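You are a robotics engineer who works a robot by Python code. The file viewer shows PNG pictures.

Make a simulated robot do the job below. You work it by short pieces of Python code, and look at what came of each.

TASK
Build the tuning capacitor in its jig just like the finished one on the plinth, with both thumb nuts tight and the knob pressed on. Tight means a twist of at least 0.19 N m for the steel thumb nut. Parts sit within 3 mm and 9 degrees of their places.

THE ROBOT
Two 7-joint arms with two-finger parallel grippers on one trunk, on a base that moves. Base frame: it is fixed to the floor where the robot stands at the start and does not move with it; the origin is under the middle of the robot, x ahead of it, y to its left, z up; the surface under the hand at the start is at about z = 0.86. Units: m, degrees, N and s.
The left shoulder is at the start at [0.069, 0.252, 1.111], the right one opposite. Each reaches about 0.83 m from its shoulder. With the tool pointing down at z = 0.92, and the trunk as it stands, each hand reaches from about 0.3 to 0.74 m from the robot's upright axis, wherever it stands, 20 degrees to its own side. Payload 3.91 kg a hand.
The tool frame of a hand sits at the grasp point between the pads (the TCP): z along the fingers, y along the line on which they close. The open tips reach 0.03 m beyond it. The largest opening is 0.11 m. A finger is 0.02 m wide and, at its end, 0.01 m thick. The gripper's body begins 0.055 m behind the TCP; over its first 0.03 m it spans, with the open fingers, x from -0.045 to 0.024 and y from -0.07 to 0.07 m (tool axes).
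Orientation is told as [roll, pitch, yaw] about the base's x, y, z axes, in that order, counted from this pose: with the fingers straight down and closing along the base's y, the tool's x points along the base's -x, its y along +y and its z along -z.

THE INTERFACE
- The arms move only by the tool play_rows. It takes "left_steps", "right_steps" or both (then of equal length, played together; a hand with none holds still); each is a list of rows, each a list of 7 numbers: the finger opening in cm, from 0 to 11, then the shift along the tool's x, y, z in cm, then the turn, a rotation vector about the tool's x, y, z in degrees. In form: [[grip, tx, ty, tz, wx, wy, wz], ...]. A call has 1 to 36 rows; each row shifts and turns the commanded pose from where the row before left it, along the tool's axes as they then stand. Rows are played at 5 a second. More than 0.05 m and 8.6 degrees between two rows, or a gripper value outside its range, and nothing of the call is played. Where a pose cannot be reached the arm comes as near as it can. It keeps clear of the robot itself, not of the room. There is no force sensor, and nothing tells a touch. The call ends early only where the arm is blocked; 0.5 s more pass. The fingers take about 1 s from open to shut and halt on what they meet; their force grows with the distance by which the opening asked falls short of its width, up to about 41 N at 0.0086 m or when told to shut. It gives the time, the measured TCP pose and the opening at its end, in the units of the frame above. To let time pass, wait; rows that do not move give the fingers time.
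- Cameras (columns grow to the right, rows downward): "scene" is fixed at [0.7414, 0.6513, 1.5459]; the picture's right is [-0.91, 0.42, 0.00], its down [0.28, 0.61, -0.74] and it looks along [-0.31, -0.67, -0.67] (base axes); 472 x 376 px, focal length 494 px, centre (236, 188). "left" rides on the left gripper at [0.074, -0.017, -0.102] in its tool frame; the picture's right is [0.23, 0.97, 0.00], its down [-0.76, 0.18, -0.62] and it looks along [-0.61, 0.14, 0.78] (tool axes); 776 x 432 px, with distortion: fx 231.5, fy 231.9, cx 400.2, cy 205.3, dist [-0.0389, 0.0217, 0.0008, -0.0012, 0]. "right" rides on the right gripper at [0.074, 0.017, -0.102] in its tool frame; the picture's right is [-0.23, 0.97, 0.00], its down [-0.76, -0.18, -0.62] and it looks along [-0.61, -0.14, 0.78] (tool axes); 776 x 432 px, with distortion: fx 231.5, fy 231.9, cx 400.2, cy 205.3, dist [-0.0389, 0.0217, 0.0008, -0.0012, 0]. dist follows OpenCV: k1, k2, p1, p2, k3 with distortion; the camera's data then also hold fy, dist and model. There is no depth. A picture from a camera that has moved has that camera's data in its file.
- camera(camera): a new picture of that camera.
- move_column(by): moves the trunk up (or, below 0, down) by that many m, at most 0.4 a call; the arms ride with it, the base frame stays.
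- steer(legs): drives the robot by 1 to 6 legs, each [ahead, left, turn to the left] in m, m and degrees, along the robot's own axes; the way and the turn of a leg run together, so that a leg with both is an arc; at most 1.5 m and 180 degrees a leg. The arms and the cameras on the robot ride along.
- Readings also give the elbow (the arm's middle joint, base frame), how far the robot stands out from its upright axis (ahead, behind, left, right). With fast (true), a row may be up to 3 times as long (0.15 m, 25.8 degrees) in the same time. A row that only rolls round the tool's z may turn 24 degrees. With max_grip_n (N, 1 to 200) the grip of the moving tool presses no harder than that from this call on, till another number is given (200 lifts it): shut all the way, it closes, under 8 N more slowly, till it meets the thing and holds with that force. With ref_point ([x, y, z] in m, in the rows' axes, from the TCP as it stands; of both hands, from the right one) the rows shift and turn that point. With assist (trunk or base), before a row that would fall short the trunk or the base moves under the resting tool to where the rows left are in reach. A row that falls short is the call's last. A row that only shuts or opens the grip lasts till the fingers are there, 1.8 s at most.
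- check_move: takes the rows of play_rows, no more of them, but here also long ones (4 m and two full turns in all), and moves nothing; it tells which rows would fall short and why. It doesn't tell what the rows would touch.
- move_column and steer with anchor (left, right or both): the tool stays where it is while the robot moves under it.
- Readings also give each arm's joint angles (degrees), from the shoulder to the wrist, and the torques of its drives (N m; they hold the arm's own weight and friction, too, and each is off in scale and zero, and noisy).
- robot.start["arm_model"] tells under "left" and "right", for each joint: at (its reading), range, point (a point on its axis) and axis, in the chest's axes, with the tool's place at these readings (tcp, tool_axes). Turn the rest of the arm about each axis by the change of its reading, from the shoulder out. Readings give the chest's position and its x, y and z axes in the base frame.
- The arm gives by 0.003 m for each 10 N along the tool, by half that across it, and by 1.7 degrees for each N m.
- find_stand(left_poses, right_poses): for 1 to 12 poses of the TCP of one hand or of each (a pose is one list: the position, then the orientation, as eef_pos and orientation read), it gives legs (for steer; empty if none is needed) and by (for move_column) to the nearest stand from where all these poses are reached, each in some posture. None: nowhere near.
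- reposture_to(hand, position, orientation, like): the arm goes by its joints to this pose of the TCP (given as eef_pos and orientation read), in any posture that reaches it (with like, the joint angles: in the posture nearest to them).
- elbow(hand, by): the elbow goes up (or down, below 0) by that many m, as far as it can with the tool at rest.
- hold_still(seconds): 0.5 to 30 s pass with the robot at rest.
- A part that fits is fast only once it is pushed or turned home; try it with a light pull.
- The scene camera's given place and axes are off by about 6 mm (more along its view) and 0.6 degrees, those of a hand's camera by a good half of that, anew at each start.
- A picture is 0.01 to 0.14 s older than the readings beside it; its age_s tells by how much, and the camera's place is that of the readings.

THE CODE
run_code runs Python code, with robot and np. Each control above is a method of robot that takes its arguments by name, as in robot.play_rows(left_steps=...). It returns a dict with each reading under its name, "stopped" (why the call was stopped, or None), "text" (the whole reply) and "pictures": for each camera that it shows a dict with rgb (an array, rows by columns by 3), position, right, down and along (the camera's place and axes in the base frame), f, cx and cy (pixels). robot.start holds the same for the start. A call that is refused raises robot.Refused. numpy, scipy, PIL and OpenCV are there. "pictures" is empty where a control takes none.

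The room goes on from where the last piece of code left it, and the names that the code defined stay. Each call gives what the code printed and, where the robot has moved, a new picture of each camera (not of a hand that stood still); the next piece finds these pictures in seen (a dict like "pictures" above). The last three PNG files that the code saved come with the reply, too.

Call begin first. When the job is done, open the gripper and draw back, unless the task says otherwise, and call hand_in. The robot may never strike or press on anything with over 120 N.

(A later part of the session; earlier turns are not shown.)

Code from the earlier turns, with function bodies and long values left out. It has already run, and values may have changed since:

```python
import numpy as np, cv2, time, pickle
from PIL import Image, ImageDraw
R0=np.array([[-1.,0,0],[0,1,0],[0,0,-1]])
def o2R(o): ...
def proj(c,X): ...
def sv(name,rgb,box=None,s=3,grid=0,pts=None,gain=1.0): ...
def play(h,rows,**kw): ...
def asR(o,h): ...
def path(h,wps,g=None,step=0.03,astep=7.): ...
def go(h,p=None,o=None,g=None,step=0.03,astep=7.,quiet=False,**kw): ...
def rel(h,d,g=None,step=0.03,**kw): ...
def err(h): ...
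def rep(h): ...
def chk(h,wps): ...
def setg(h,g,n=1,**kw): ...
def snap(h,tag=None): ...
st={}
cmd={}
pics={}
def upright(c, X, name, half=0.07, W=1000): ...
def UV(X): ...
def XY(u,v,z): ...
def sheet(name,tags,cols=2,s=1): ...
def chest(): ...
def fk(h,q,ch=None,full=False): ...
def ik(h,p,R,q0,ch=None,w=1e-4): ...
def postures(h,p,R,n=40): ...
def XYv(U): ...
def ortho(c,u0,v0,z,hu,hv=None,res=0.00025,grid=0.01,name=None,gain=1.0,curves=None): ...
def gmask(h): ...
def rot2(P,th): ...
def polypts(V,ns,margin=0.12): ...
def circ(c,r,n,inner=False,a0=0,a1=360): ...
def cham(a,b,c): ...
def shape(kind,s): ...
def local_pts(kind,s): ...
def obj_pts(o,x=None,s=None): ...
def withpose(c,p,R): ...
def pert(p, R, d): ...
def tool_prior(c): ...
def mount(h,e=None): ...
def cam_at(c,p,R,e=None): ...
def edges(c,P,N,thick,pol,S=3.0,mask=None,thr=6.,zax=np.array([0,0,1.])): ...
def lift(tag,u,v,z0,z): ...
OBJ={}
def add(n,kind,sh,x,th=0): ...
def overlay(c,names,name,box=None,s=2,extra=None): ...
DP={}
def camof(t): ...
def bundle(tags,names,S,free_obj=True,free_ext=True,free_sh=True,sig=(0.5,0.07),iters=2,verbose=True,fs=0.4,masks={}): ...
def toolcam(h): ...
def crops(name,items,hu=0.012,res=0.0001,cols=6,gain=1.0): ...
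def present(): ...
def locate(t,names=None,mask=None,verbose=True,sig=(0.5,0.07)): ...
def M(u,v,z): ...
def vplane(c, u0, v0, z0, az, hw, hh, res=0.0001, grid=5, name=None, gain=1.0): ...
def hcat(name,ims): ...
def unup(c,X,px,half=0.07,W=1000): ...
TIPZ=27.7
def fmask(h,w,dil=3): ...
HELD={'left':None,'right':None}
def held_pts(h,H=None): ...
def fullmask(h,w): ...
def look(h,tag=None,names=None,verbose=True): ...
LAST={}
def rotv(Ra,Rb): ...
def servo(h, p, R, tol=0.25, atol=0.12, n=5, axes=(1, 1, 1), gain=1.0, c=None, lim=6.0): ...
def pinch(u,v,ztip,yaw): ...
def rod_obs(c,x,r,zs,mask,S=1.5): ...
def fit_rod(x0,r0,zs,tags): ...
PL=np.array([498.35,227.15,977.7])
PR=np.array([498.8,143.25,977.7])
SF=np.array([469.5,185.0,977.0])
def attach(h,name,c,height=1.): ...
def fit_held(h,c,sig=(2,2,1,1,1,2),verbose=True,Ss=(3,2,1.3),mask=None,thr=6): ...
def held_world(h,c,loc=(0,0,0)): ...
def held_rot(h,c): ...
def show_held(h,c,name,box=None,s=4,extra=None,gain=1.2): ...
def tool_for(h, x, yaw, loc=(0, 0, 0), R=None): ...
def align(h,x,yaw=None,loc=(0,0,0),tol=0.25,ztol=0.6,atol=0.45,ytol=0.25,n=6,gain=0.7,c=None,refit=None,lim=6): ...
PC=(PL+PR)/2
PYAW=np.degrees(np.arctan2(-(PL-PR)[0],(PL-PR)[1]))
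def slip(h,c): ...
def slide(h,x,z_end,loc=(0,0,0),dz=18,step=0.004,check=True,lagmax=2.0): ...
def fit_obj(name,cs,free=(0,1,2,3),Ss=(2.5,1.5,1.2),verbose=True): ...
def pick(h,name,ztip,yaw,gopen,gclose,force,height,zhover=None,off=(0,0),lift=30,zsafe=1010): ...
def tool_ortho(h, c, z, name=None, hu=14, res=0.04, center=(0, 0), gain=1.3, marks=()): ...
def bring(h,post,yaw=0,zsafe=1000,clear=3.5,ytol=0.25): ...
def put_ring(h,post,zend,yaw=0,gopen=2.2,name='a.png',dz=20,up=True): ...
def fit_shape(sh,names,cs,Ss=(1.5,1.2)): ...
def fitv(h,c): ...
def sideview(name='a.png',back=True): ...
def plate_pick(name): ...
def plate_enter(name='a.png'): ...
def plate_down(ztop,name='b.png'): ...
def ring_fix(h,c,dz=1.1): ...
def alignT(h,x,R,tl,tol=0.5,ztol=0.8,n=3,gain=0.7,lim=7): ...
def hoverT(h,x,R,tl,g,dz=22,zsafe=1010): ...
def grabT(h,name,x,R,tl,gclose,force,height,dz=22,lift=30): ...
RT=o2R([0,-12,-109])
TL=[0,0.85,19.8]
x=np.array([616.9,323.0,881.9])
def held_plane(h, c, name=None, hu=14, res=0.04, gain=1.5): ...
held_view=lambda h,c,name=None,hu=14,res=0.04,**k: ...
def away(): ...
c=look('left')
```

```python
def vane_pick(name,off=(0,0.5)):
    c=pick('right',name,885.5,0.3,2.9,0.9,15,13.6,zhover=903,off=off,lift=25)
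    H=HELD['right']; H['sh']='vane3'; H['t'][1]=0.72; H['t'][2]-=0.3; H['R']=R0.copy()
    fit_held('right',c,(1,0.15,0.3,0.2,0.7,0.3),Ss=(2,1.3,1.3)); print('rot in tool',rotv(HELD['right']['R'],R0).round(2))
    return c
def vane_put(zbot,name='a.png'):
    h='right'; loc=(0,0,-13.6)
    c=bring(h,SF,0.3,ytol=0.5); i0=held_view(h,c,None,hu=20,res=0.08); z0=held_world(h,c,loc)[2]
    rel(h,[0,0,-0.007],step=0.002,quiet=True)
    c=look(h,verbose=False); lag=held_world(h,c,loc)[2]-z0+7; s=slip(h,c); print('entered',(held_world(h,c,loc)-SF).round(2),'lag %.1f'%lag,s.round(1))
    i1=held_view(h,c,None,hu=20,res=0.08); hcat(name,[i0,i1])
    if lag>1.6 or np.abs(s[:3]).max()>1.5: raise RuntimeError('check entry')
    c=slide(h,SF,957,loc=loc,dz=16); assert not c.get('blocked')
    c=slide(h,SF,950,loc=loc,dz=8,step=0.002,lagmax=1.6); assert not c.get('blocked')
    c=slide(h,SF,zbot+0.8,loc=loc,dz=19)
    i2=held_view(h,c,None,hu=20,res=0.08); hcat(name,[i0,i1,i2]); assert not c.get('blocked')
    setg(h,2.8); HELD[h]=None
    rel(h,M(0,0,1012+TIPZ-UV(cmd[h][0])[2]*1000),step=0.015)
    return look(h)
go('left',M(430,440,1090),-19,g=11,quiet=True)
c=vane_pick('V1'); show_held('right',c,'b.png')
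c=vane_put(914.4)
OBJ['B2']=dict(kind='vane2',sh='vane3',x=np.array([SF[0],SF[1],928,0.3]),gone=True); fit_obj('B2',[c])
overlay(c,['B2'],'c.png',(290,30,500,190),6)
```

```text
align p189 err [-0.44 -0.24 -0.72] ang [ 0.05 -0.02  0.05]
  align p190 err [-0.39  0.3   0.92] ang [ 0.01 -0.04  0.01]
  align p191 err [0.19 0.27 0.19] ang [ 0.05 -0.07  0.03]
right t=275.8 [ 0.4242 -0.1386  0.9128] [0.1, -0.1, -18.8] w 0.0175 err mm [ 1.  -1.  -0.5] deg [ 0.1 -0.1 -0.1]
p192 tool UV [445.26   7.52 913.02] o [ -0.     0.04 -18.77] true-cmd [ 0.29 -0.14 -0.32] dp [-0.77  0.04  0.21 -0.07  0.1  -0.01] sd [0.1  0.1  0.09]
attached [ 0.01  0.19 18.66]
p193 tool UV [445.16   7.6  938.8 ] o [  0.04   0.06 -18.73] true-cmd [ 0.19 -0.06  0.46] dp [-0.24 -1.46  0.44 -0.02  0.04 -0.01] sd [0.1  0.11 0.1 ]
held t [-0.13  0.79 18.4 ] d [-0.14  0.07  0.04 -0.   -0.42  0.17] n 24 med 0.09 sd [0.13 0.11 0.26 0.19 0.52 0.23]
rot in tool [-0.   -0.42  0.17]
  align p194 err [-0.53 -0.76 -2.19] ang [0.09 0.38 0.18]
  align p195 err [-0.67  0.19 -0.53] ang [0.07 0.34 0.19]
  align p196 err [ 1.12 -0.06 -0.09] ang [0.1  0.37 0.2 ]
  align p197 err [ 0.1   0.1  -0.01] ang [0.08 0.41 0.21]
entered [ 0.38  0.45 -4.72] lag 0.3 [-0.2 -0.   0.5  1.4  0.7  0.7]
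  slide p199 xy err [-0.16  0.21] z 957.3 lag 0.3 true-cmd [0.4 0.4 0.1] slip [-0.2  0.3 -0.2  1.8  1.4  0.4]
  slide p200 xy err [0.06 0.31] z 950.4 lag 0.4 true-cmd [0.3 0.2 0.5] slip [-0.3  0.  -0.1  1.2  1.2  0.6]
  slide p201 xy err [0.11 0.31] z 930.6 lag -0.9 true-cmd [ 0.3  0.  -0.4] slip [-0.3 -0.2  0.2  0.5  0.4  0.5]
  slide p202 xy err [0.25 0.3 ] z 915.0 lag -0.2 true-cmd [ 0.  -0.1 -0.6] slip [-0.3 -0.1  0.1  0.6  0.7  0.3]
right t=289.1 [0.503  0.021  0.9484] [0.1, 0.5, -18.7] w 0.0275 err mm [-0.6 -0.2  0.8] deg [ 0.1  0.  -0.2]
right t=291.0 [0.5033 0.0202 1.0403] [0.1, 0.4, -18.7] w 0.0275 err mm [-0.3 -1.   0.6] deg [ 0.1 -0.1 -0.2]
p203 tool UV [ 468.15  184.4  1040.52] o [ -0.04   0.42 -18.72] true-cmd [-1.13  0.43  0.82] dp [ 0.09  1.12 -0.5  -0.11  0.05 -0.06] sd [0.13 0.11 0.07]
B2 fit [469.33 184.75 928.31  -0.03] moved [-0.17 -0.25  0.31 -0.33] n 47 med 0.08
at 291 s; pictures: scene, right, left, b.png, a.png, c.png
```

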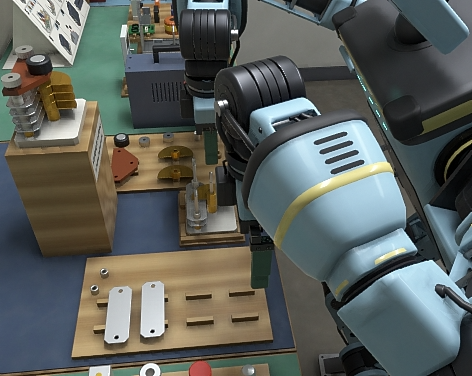

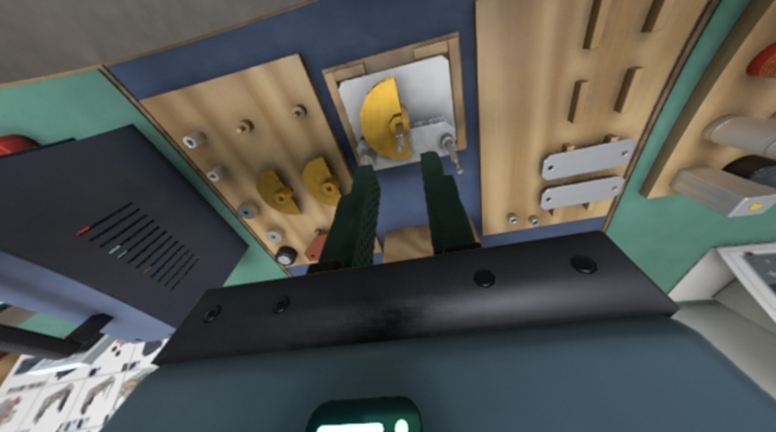

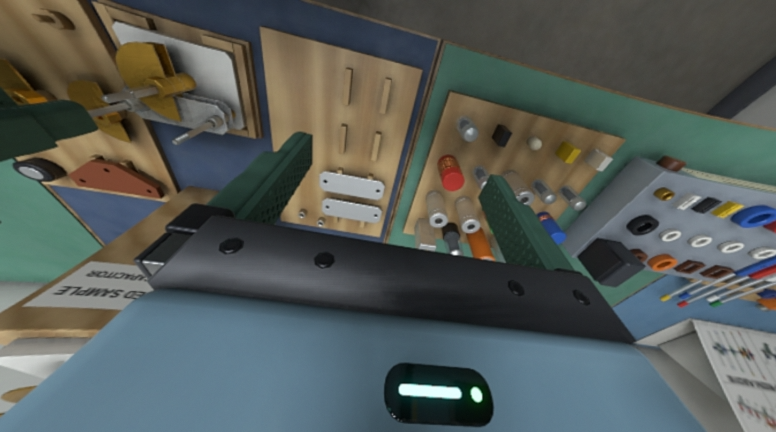

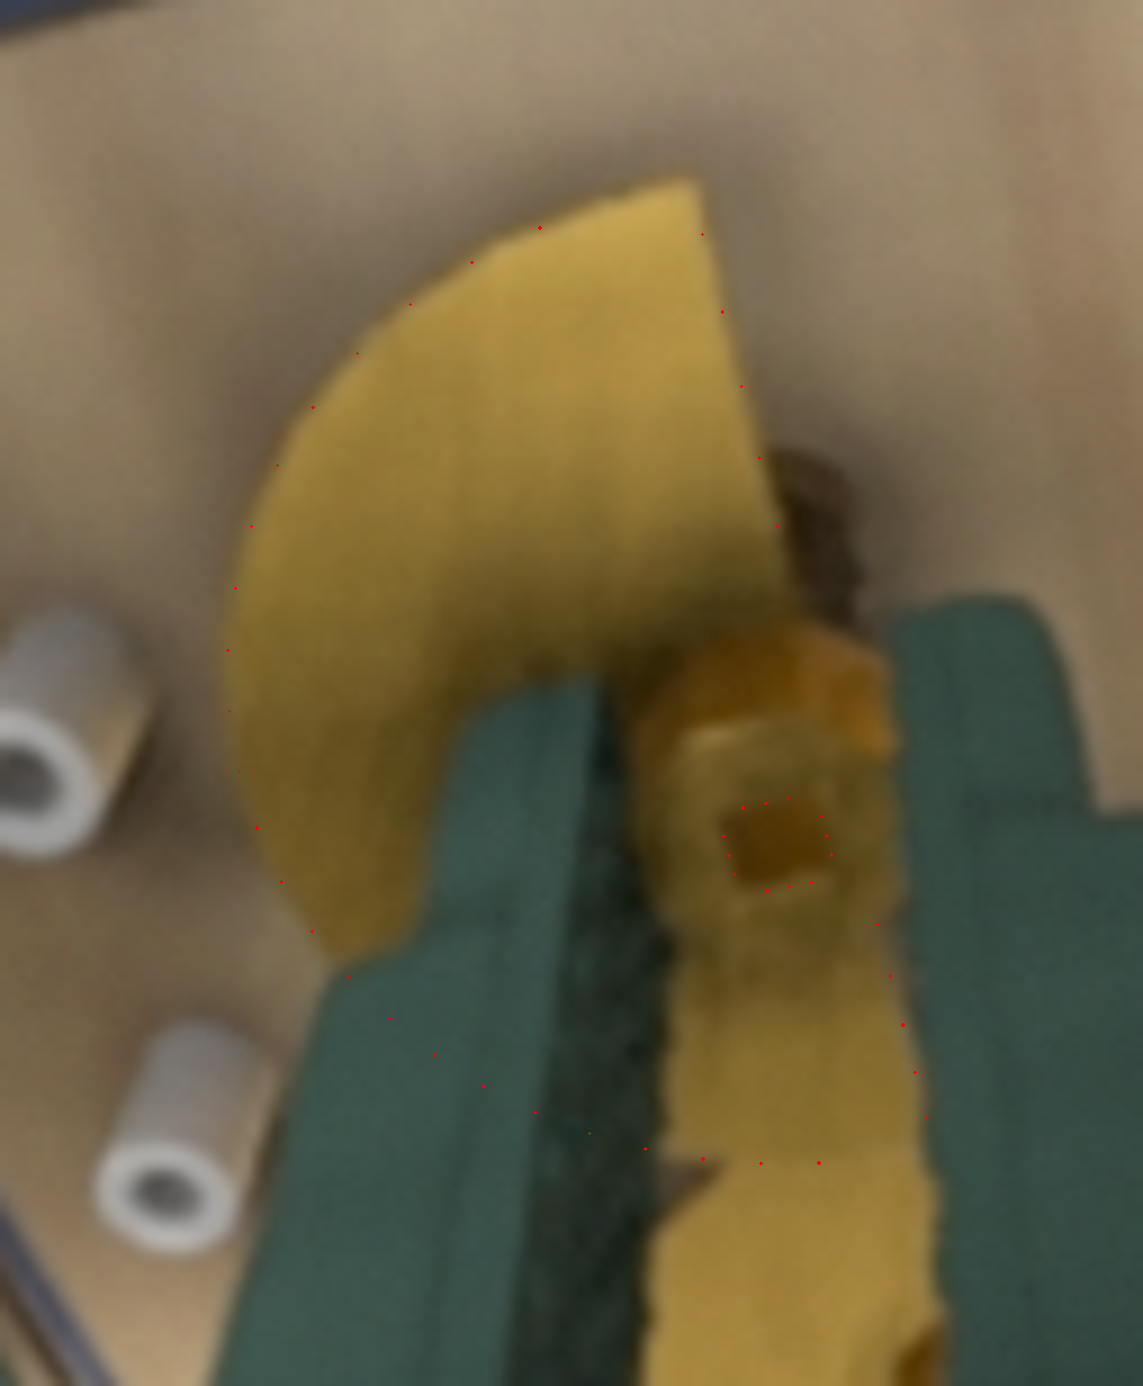

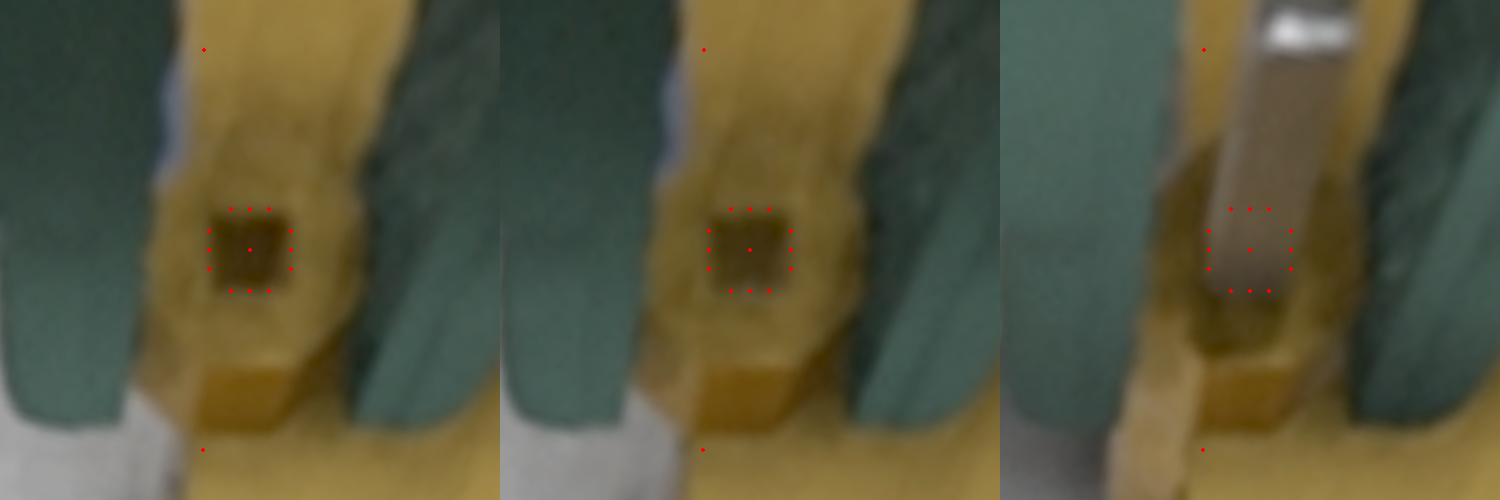

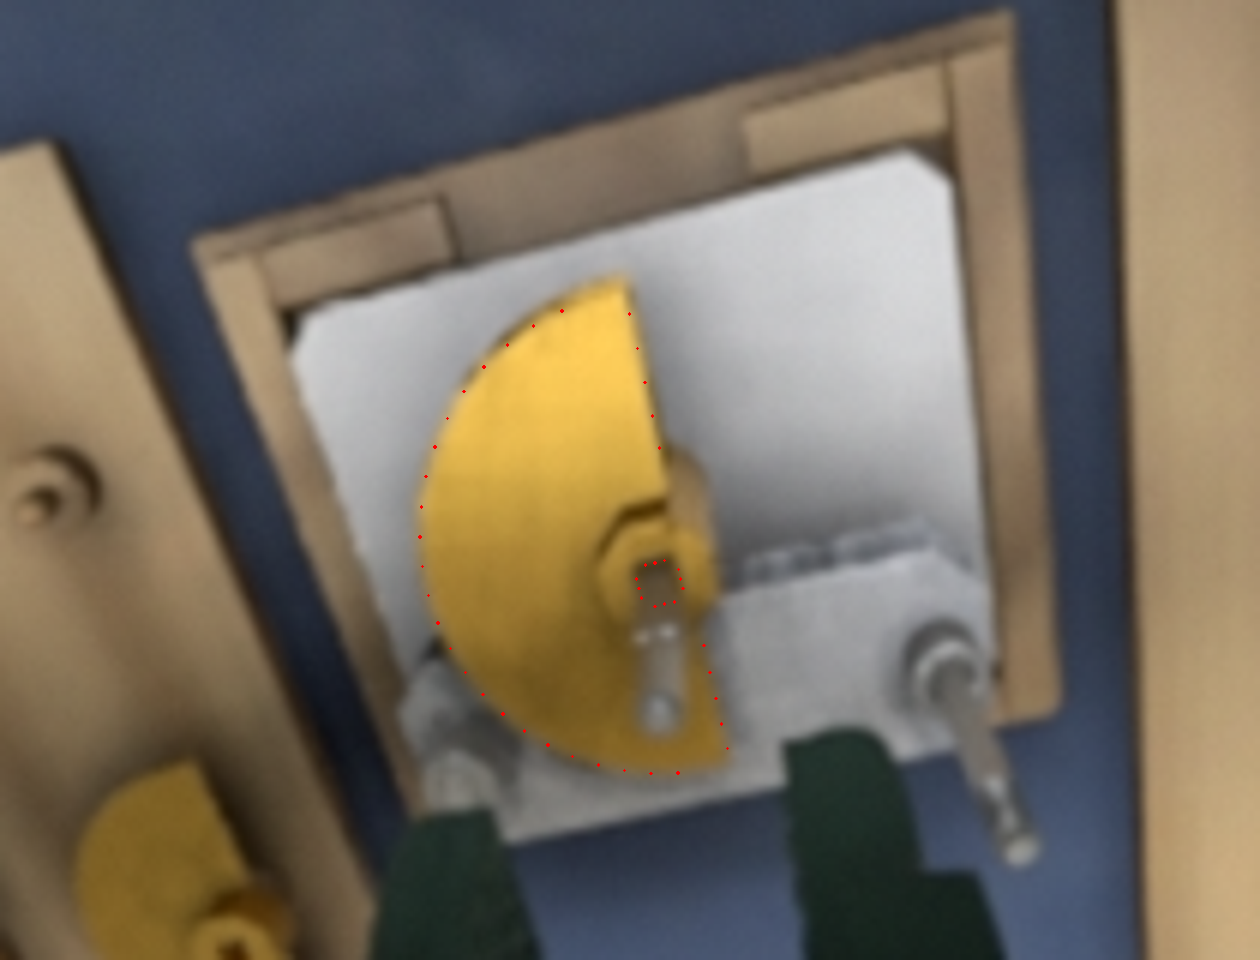

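```python
go('right',M(400,-50,1100),-19,quiet=True)
c=plate_pick('P3')
p,R=tool_for('left',[627,400,1005],PYAW); go('left',p,R,quiet=True)
p,R=tool_for('left',[540,370,1005],PYAW); go('left',p,R,quiet=True); look('left')
c=plate_enter()
```

```text
<string>:75: RuntimeWarning: invalid value encountered in cast
  align p204 err [ 1.76 -1.31  0.12] ang [-0.29 -0.11  0.06]
  align p205 err [ 0.83 -0.64  0.41] ang [-0.27 -0.13  0.07]
  align p206 err [-0.04 -0.52 -0.65] ang [-0.27 -0.1   0.07]
  align p207 err [ 0.12 -0.49 -0.29] ang [-0.31 -0.13  0.04]
  align p208 err [ 0.16 -0.47 -0.47] ang [-0.3  -0.11  0.04]
  align p209 err [ 0.1  -0.55  0.39] ang [-0.25 -0.11  0.05]
  align p210 err [ 0.2   0.4  -0.49] ang [-0.3  -0.08  0.05]
left t=300.8 [0.7216 0.1738 0.9066] [0.2, 0.1, -18.8] w 0.1017 err mm [-2.8  2.9  2. ] deg [ 0.2  0.  -0. ]
p211 tool UV [627.14 399.17 905.48] o [  0.31   0.16 -18.82] true-cmd [-2.21  1.74  0.92] dp [ 0.61 -0.36 -1.44  0.14 -0.01  0.04] sd [0.04 0.07 0.07]
attached [-0.19  1.3  22.76]
p212 tool UV [627.26 399.38 935.26] o [  0.18   0.19 -18.78] true-cmd [-2.09  1.96  0.7 ] dp [-0.05 -0.55 -1.37  0.1   0.    0.06] sd [0.07 0.1  0.1 ]
held t [-0.19  1.18 22.69] d [ 0.   -0.12 -0.08 -0.   -0.02 -0.12] n 47 med 0.25 sd [0.06 0.11 0.09 0.05 0.05 0.12]
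p213 tool UV [ 539.67  372.91 1029.68] o [  0.31   0.42 -18.84] true-cmd [-0.22  4.22  2.  ] dp [-0.44 -0.52 -0.67  0.1   0.01 -0.02] sd [0.17 0.11 0.15]
held t [-0.45  1.22 22.61] d [-0.26  0.03 -0.08  0.   -0.02  0.05] n 46 med 0.2 sd [0.07 0.15 0.09 0.05 0.05 0.14]
  align p214 err [ 0.37 -2.04 -3.28] ang [ 0.03 -0.25  0.06]
  align p215 err [ 0.9  -0.99 -2.05] ang [ 0.01 -0.21  0.1 ]
  align p216 err [-0.04  0.08 -0.93] ang [-0.   -0.24  0.1 ]
  align p217 err [ 0.27 -0.12  3.48] ang [-0.18 -0.32  0.07]
  align p218 err [-0.16  0.28 -2.11] ang [ 0.01 -0.24  0.08]
  align p219 err [-0.16 -0.73 -1.21] ang [ 0.02 -0.22  0.08]
  align p220 err [-0.03  0.16 -0.06] ang [ 0.02 -0.27  0.1 ]
[ 0.103  -0.1144  3.0873] [-0.0361 -0.2137  3.2378]
entered [-0.05 -0.33 -4.72] lag -0.4 slip [-0.3 -0.   0.5  0.3 -1.3 -0. ]
at 312 s; pictures: scene, right, left, a.png
```

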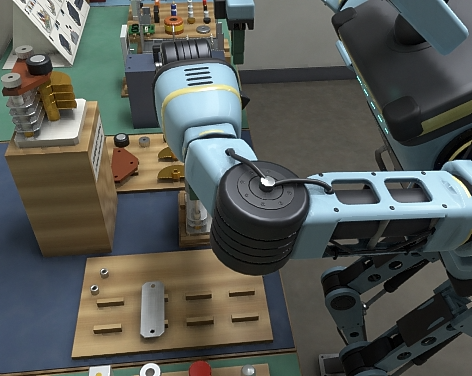

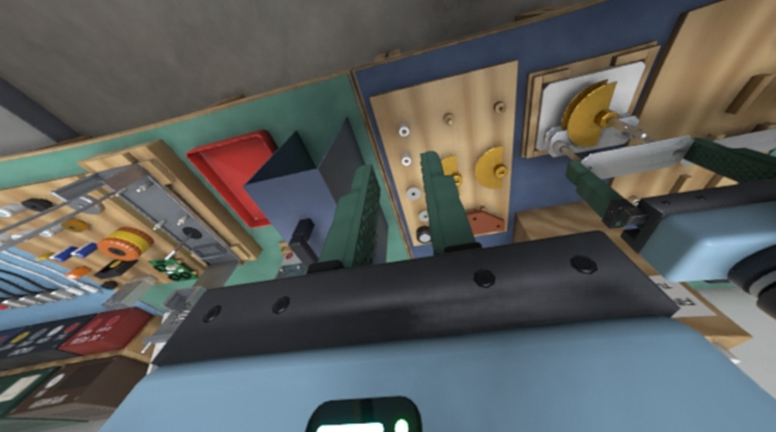

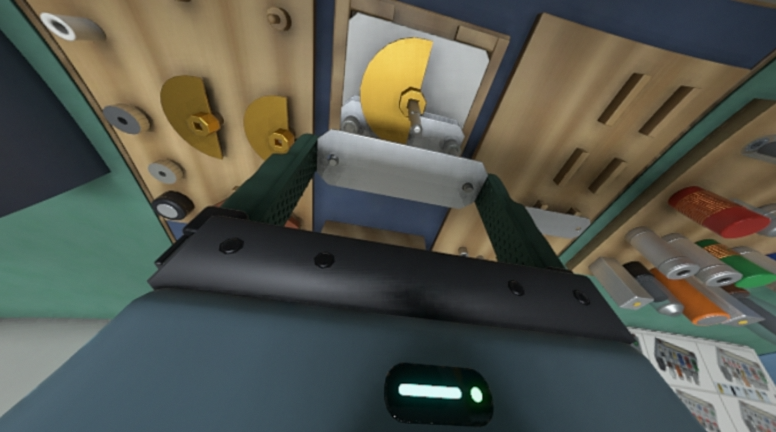

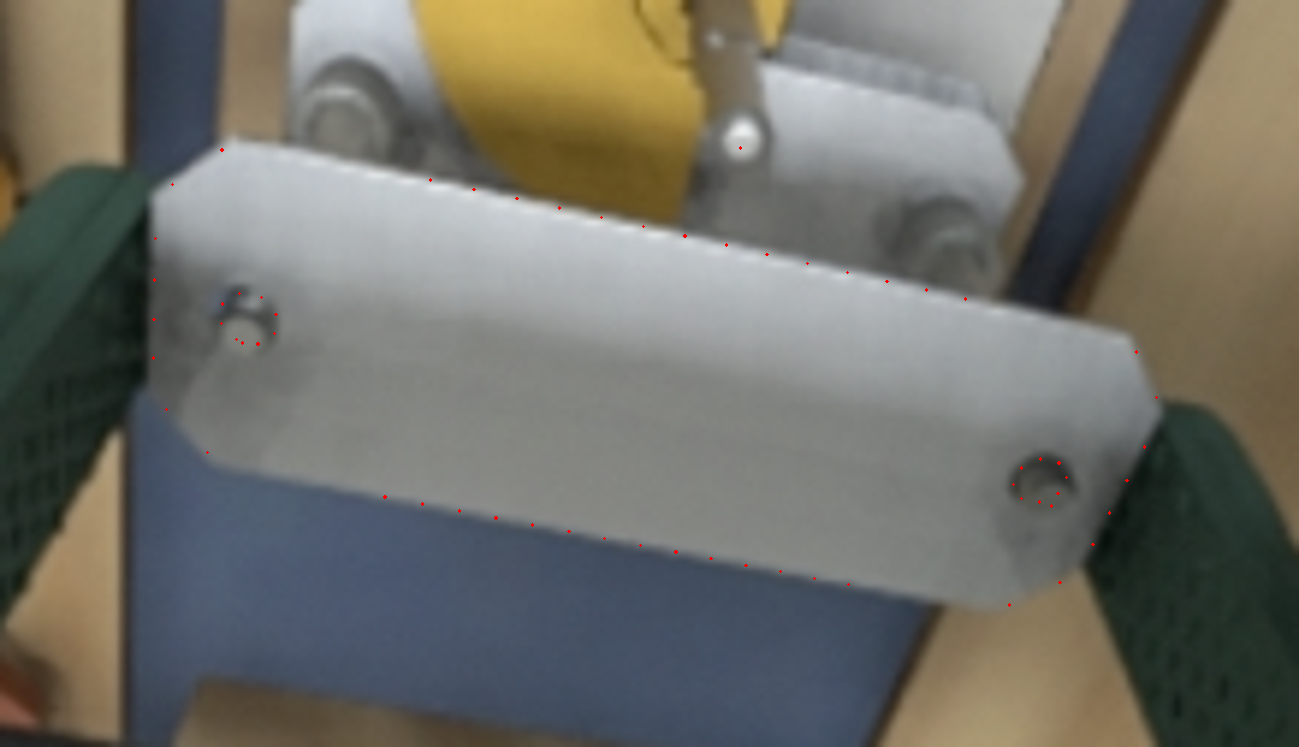

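```python
for i in range(214,222):
    t='p%d'%i; cc=camof(t); print(t,'loc',(UV(cc['tool'][0])*1000).round(1),'read',(UV(tool_prior(pics[t])[0])*1000).round(1),'cmd',(UV(pics[t]['left_cmd'][0])*1000).round(1),DP[t].round(2),pics[t]['age_s'])
print(st['left_joint angles'],st['chest position'],st['trunk travel left (down, up)'],UV(np.array(st['left_elbow'])))
c=plate_down(922.4,'a.png')
OBJ['A3']=dict(kind='plate',sh='plate',x=np.array([PC[0],PC[1],922,PYAW]),gone=True); fit_obj('A3',[c])
```

```text
p214 loc [ 497.9  185.9 1006.7] read [ 498.5  185.7 1007.2] cmd [ 498.5  183.9 1005.7] [-0.48  0.47 -0.5   0.    0.11 -0.04] 0.02
p215 loc [ 497.4  184.9 1005.5] read [ 497.   184.3 1005.3] cmd [ 498.7  182.5 1003.4] [ 0.57  0.44  0.18 -0.01  0.06 -0.1 ] 0.036
p216 loc [ 498.3  183.8 1004.3] read [ 498.7  183.9 1005.1] cmd [ 499.4  181.8 1001.9] [-0.38  0.01 -0.76 -0.02  0.1  -0.08] 0.035
p217 loc [498.1 184.  999.9] read [ 499.   184.1 1003. ] cmd [ 499.3  181.8 1001.3] [-0.89  0.19 -3.12  0.07  0.2  -0.01] 0.05
p218 loc [ 498.5  183.6 1005.5] read [ 498.4  183.5 1005.7] cmd [ 499.5  181.7 1003.7] [ 0.06  0.05 -0.19  0.    0.05 -0.17] 0.032
p219 loc [ 498.4  184.6 1004.6] read [ 498.2  184.7 1005.3] cmd [ 499.4  181.9 1002.3] [ 0.19 -0.12 -0.64 -0.02  0.03 -0.13] 0.03
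p220 loc [ 498.3  183.7 1003.5] read [ 498.1  184.3 1003.3] cmd [ 499.3  181.4 1001.4] [ 0.03 -0.58  0.19 -0.02  0.04 -0.14] 0.029
p221 loc [498.2 183.6 995.6] read [497.3 183.4 995.9] cmd [499.3 181.4 993.9] [ 0.94 -0.17 -0.32 -0.03  0.03 -0.1 ] 0.042
[126.3, 13.7, -86.6, 95.3, 98.1, -94.8, 82.8] [0.1388, 0.1474, 1.1229] [-0.375, 0.139] [0.4296 0.4819 1.1562]
  slide p222 xy err [-0.23  0.11] z 954.4 lag -0.5 true-cmd [-0.8  2.2  1.1] slip [ 0.2 -0.3 -0.3  0.4 -0.8  0.1]
  slide p223 xy err [-0.23  0.39] z 937.1 lag 0.6 true-cmd [-0.7  1.9  1.7] slip [ 0.2 -0.4 -0.3 -0.4 -1.1 -0.3]
  slide p224 xy err [0.34 0.27] z 923.0 lag 0.0 true-cmd [-1.1  1.8  1.8] slip [-0.2 -0.3  0.4 -0.8 -1.4 -0.6]
left t=316.8 [0.5305 0.0115 0.9445] [0.2, 0.4, -18.8] w 0.11 err mm [-0.6  2.1  0.6] deg [-0.   0.2  0.1]
left t=318.7 [0.5302 0.0138 1.0423] [0.2, 0.4, -18.8] w 0.11 err mm [-0.9  4.4  2.6] deg [-0.   0.2  0.1]
p225 tool UV [ 498.25  184.59 1041.56] o [  0.25   0.42 -18.9 ] true-cmd [-0.84  2.75  1.86] dp [ 0.51 -0.58 -0.47 -0.03 -0.   -0.06] sd [0.12 0.11 0.07]
A3 fit [498.15 184.92 921.81   0.14] moved [-0.43 -0.28 -0.19 -0.17] n 54 med 0.11
at 319 s; pictures: scene, left, a.png
```

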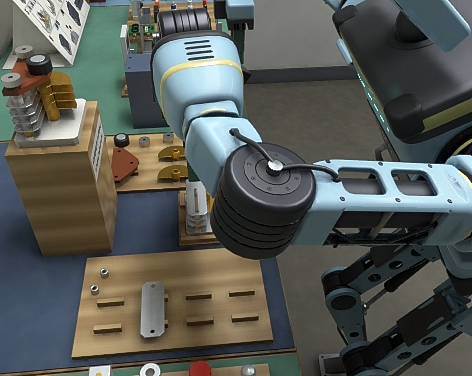

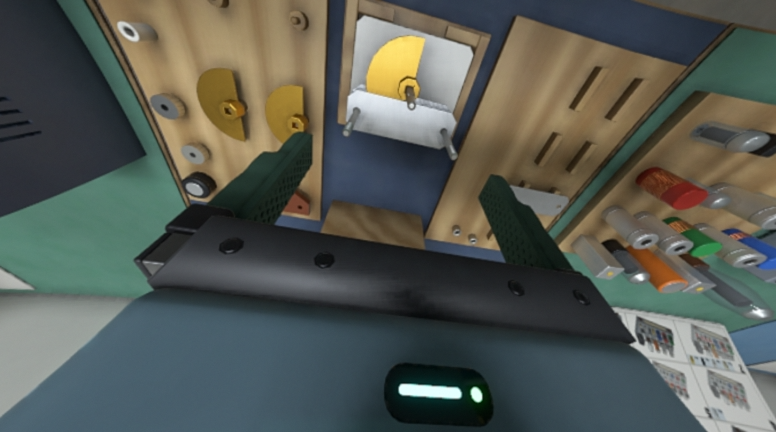

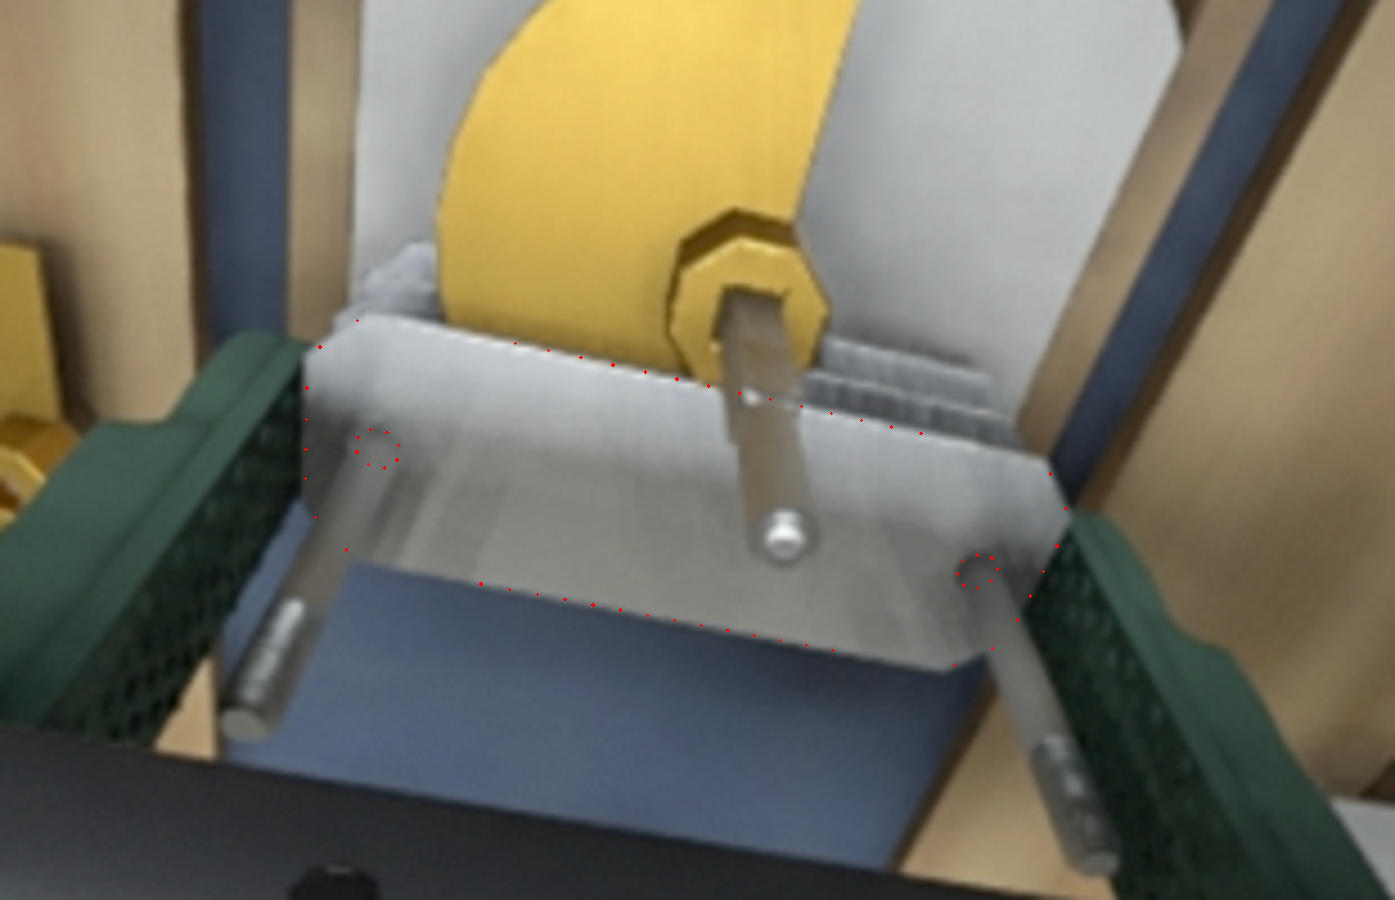

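```python
def look(h,tag=None,names=None,verbose=True):
    tag=tag or 'p%d'%len(pics); c=snap(h,tag); DP.pop(tag,None); m=fullmask(h,c[h+'_w']*1000)
    c=locate(tag,names,m,verbose)
    if np.abs(DP[tag][:3]).max()>2.0:
        old=DP.pop(tag)
        for S_,fs in((1.5,.6),(1.5,.4),(1.2,.3)): bundle([tag],names or present(),S_,False,False,False,verbose=False,fs=fs,masks={tag:m},iters=3)
        print('  (relocated',old[:3].round(1),'->',DP[tag][:3].round(1),')'); c=camof(tag)
    c['tag']=tag; LAST[h]=c; return c
def rebase(h):
    c=look(h,verbose=False); cmd[h]=(c['tool'][0].copy(),c['tool'][1].copy())
def far_ring(name,x):
    rebase('left')
    go('left',M(520,330,1040),[0,0,-19],g=2.4,quiet=True)
    go('left',M(540,345,1040),RT,quiet=True)
    c=hoverT('left',x,RT,TL,2.4)
    crops('c.png',[(c,*x)],cols=1,hu=0.012,res=0.00006)
    c=grabT('left',name,x,RT,TL,0.4,12,12.4)
    HELD['left']['sh']='ring2'; HELD['left']['t'][1]=0.85
    held_view('left',c,'b.png',hu=16); return c
c=far_ring('S5',np.array([670.6,347.1,881.7]))
```

```text
alignT p227 err [-1.37 -1.71  1.71] ang [-0.2   0.03 -0.1 ]
  alignT p228 err [-0.18  0.12 -0.49] ang [-0.19  0.09 -0.08]
  alignT p229 err [1.33 0.21 0.7 ] ang [-0.08 -0.07 -0.09]
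  (relocated [ 0.4  0.2 -2. ] -> [ 0.2  0.5 -1.5] )
  alignT p230 err [-0.15 -0.55 -0.91] ang [-0.17  0.08 -0.12]
  (relocated [ 0.3  0.3 -2. ] -> [ 0.1  0.4 -1.7] )
  alignT p231 err [ 0.99 -0.3   0.53] ang [-0.19  0.08 -0.09]
  alignT p232 err [-0.71  1.14  0.92] ang [-0.08 -0.06 -0.1 ]
left t=332.3 [0.7491 0.1126 0.9024] [-0.1, -11.8, -108.8] w 0.0105 err mm [1.5 0.3 0.3] deg [0.2 0.  0.2]
p233 tool UV [670.45 350.77 900.44] o [  -0.02  -11.89 -108.91] true-cmd [ 0.14  1.19 -1.71] dp [ 0.01  0.16 -2.15 -0.08 -0.01 -0.06] sd [0.11 0.16 0.12]
  (relocated [ 0.   0.2 -2.2] -> [-0.6  0.2 -0.2] )
attached [ 0.79  0.75 20.95]
p234 tool UV [670.31 350.33 931.23] o [   0.05  -11.87 -108.88] true-cmd [-0.    0.75 -0.92] dp [ 0.74 -0.63 -1.33 -0.05  0.   -0.06] sd [0.14 0.16 0.17]
at 334 s; pictures: scene, left, c.png, b.png
```

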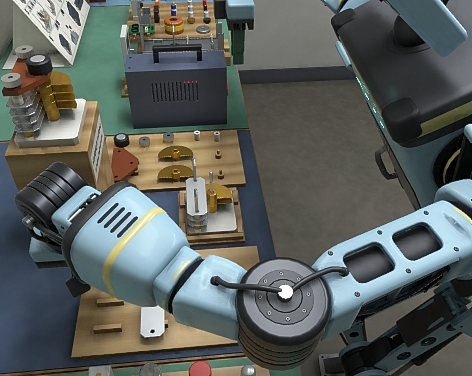

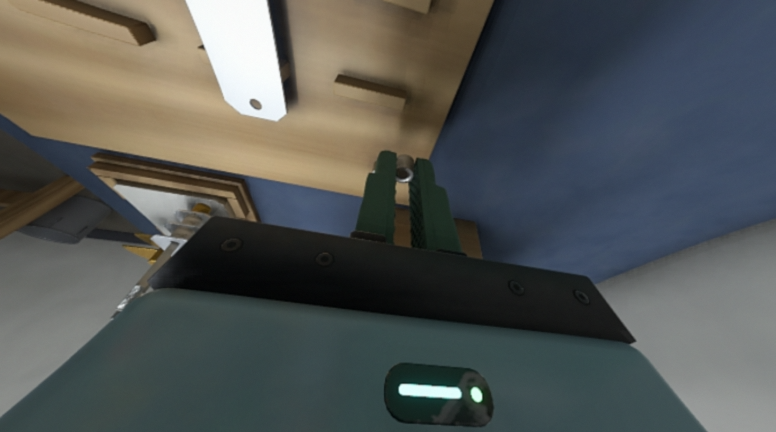

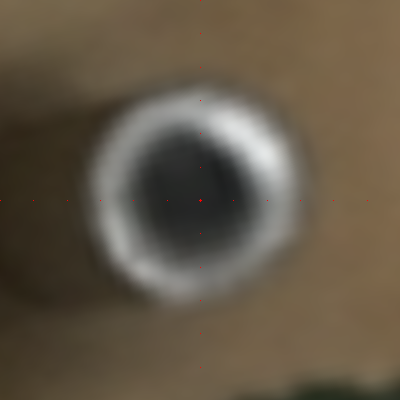

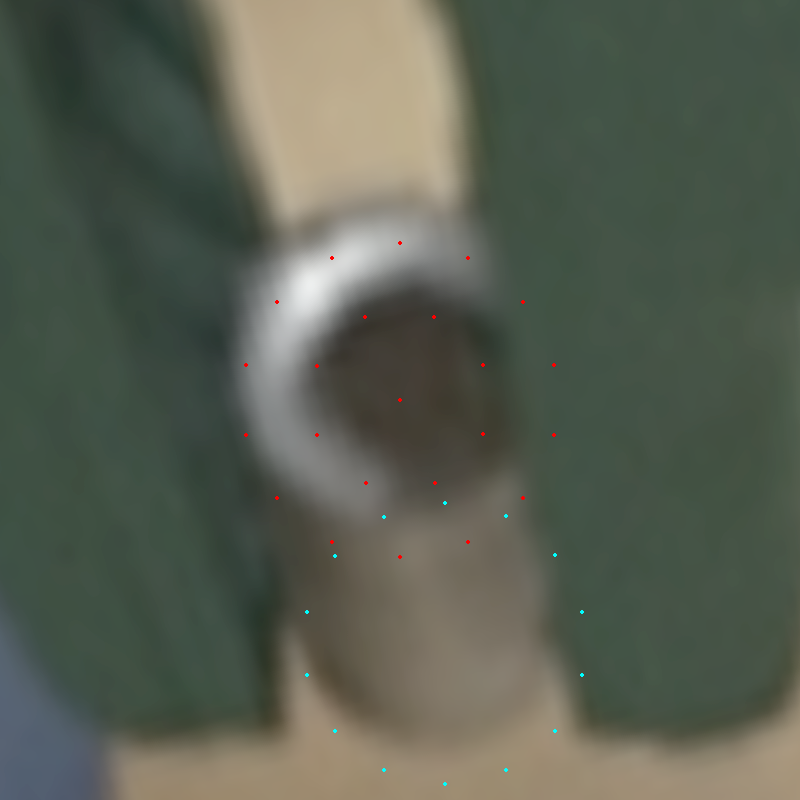

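```python
def score(tag,names,m):
    c=camof(tag); s=0
    for n in names:
        P,N,T,pl=obj_pts(OBJ[n]); ok,mm,n2,w=edges(c,P,N,T,pl,1.2,m); r=np.sum((proj(c,P)-mm)*n2,1); s+=np.sum((w*np.exp(-(r/0.35)**2/2))[ok])
    return s
def relocate(tag,names,m,verbose=True):
    names=names or present(); DP.pop(tag,None); locate(tag,names,m,verbose)
    if np.abs(DP[tag][:3]).max()>2.0:
        cand=[(score(tag,names,m),DP[tag].copy())]
        for d0 in([0,0,0],[0,0,-1.2]):
            DP[tag]=np.r_[d0,0,0,0].astype(float)
            for S_,fs in((1.5,.6),(1.5,.4),(1.2,.3)): bundle([tag],names,S_,False,False,False,verbose=False,fs=fs,masks={tag:m},iters=3)
            cand.append((score(tag,names,m),DP[tag].copy()))
        print('  (candidates',[(round(s),d[:3].round(1)) for s,d in cand],')'); DP[tag]=max(cand,key=lambda z:z[0])[1]
    c=camof(tag); c['tag']=tag; return c
def look(h,tag=None,names=None,verbose=True):
    tag=tag or 'p%d'%len(pics); c=snap(h,tag); c=relocate(tag,names,fullmask(h,c[h+'_w']*1000),verbose); LAST[h]=c; return c
cg=relocate('p233',None,fmask('left',10.5))
p,R=cg['tool']; HELD['left']['t']=R.T@(M(670.6,347.1,881.7)-p)*1000; print(HELD['left']['t']); HELD['left']['t'][1]=0.9
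held_view('left',c,'b.png',hu=16)
```

```text
p233 tool UV [670.45 350.77 900.44] o [  -0.02  -11.89 -108.91] true-cmd [ 0.14  1.19 -1.71] dp [ 0.01  0.16 -2.15 -0.08 -0.01 -0.06] sd [0.11 0.16 0.12]
  (candidates [(39, array([ 0. ,  0.2, -2.2])), (7, array([-0.6,  0.2, -0.2])), (41, array([-0. ,  0.4, -1.8]))] )
[ 0.0637  0.2784 19.4455]
at 334 s; pictures: b.png
```

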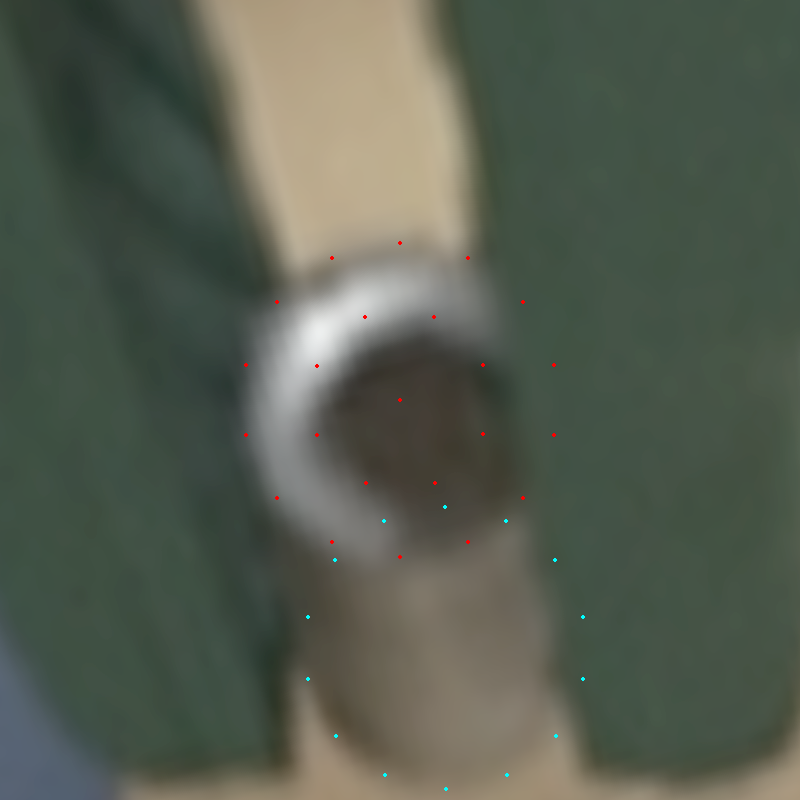

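```python
HELD['left']['t']+=np.array([0.15,-0.1,0]); LAST['left']=c
away(); put_ring('left',PL,923.0,yaw=90)
c=far_ring('S4',np.array([658.3,314.0,881.6]))
```

```text
p235 tool UV [ 506.82  308.37 1030.78] o [  0.19 -11.79 -18.98] true-cmd [ 0.59 -0.86 -0.3 ] dp [-0.23 -0.84 -0.9   0.03 -0.04 -0.01] sd [0.16 0.1  0.1 ]
  align p236 err [-0.52  0.28 -1.51] ang [-0.23 -0.04  0.09]
  align p237 err [-0.66  0.28 -0.77] ang [-0.18 -0.    0.08]
  align p238 err [0.28 0.24 0.35] ang [-0.18  0.    0.1 ]
  align p239 err [0.24 0.21 0.36] ang [-0.19 -0.01  0.09]
  align p240 err [ 0.14  0.04 -1.02] ang [-0.2  -0.05  0.09]
  align p241 err [ 0.23  0.14 -0.01] ang [-0.18 -0.    0.1 ]
entered [-0.02 -0.32 -5.59] lag -0.6
in-hand shift [ 0.   -0.08] ncc 0.99
  slide p243 xy err [0.39 0.37] z 952.3 lag 0.2 true-cmd [ 0.1 -1.4 -1.1] slip [0. 0. 0. 0. 0. 0.]
  slide p244 xy err [0.15 0.39] z 931.7 lag -0.6 true-cmd [ 0.1 -1.5 -1.6] slip [0. 0. 0. 0. 0. 0.]
  slide p245 xy err [0.34 0.41] z 923.4 lag 0.4 true-cmd [-0.2 -1.7 -1.3] slip [0. 0. 0. 0. 0. 0.]
left t=349.8 [0.5407 0.0529 0.9553] [0.1, -11.7, -19.3] w 0.0219 err mm [-1.  -1.4 -0.8] deg [ 0.2  0.1 -0.2]
left t=351.5 [0.5404 0.0536 1.0383] [0.1, -11.7, -19.3] w 0.0219 err mm [-1.3 -0.7 -1.4] deg [ 0.2  0.1 -0.2]
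  alignT p247 err [ 1.5  -2.    0.39] ang [ 0.02 -0.06 -0.21]
  alignT p248 err [ 0.38 -1.    0.38] ang [ 0.06 -0.02 -0.23]
  alignT p249 err [0.37 0.1  0.43] ang [ 0.04 -0.04 -0.21]
  alignT p250 err [ 0.34 -0.03  0.75] ang [ 0.01 -0.14 -0.17]
left t=362.3 [0.7248 0.0854 0.9026] [0.0, -12.0, -108.7] w 0.0121 err mm [-1.   1.1  0.8] deg [0.  0.  0.3]
p251 tool UV [656.92 318.09 901.16] o [  -0.01  -12.06 -108.85] true-cmd [-1.85  2.08 -0.64] dp [-0.18  0.23 -2.09 -0.04  0.05 -0.11] sd [0.11 0.12 0.12]
  (candidates [(35, array([-0.2,  0.2, -2.1])), (28, array([ 0.4,  0.4, -1.4])), (35, array([-0.2,  0.4, -2. ]))] )
attached [ 0.08  1.38 19.99]
p252 tool UV [658.   318.44 932.06] o [   0.01  -12.   -108.76] true-cmd [-0.77  2.43  0.26] dp [-0.   -1.12 -1.05 -0.05 -0.01 -0.05] sd [0.12 0.14 0.17]
at 364 s; pictures: scene, left, a.png, c.png, b.png
```

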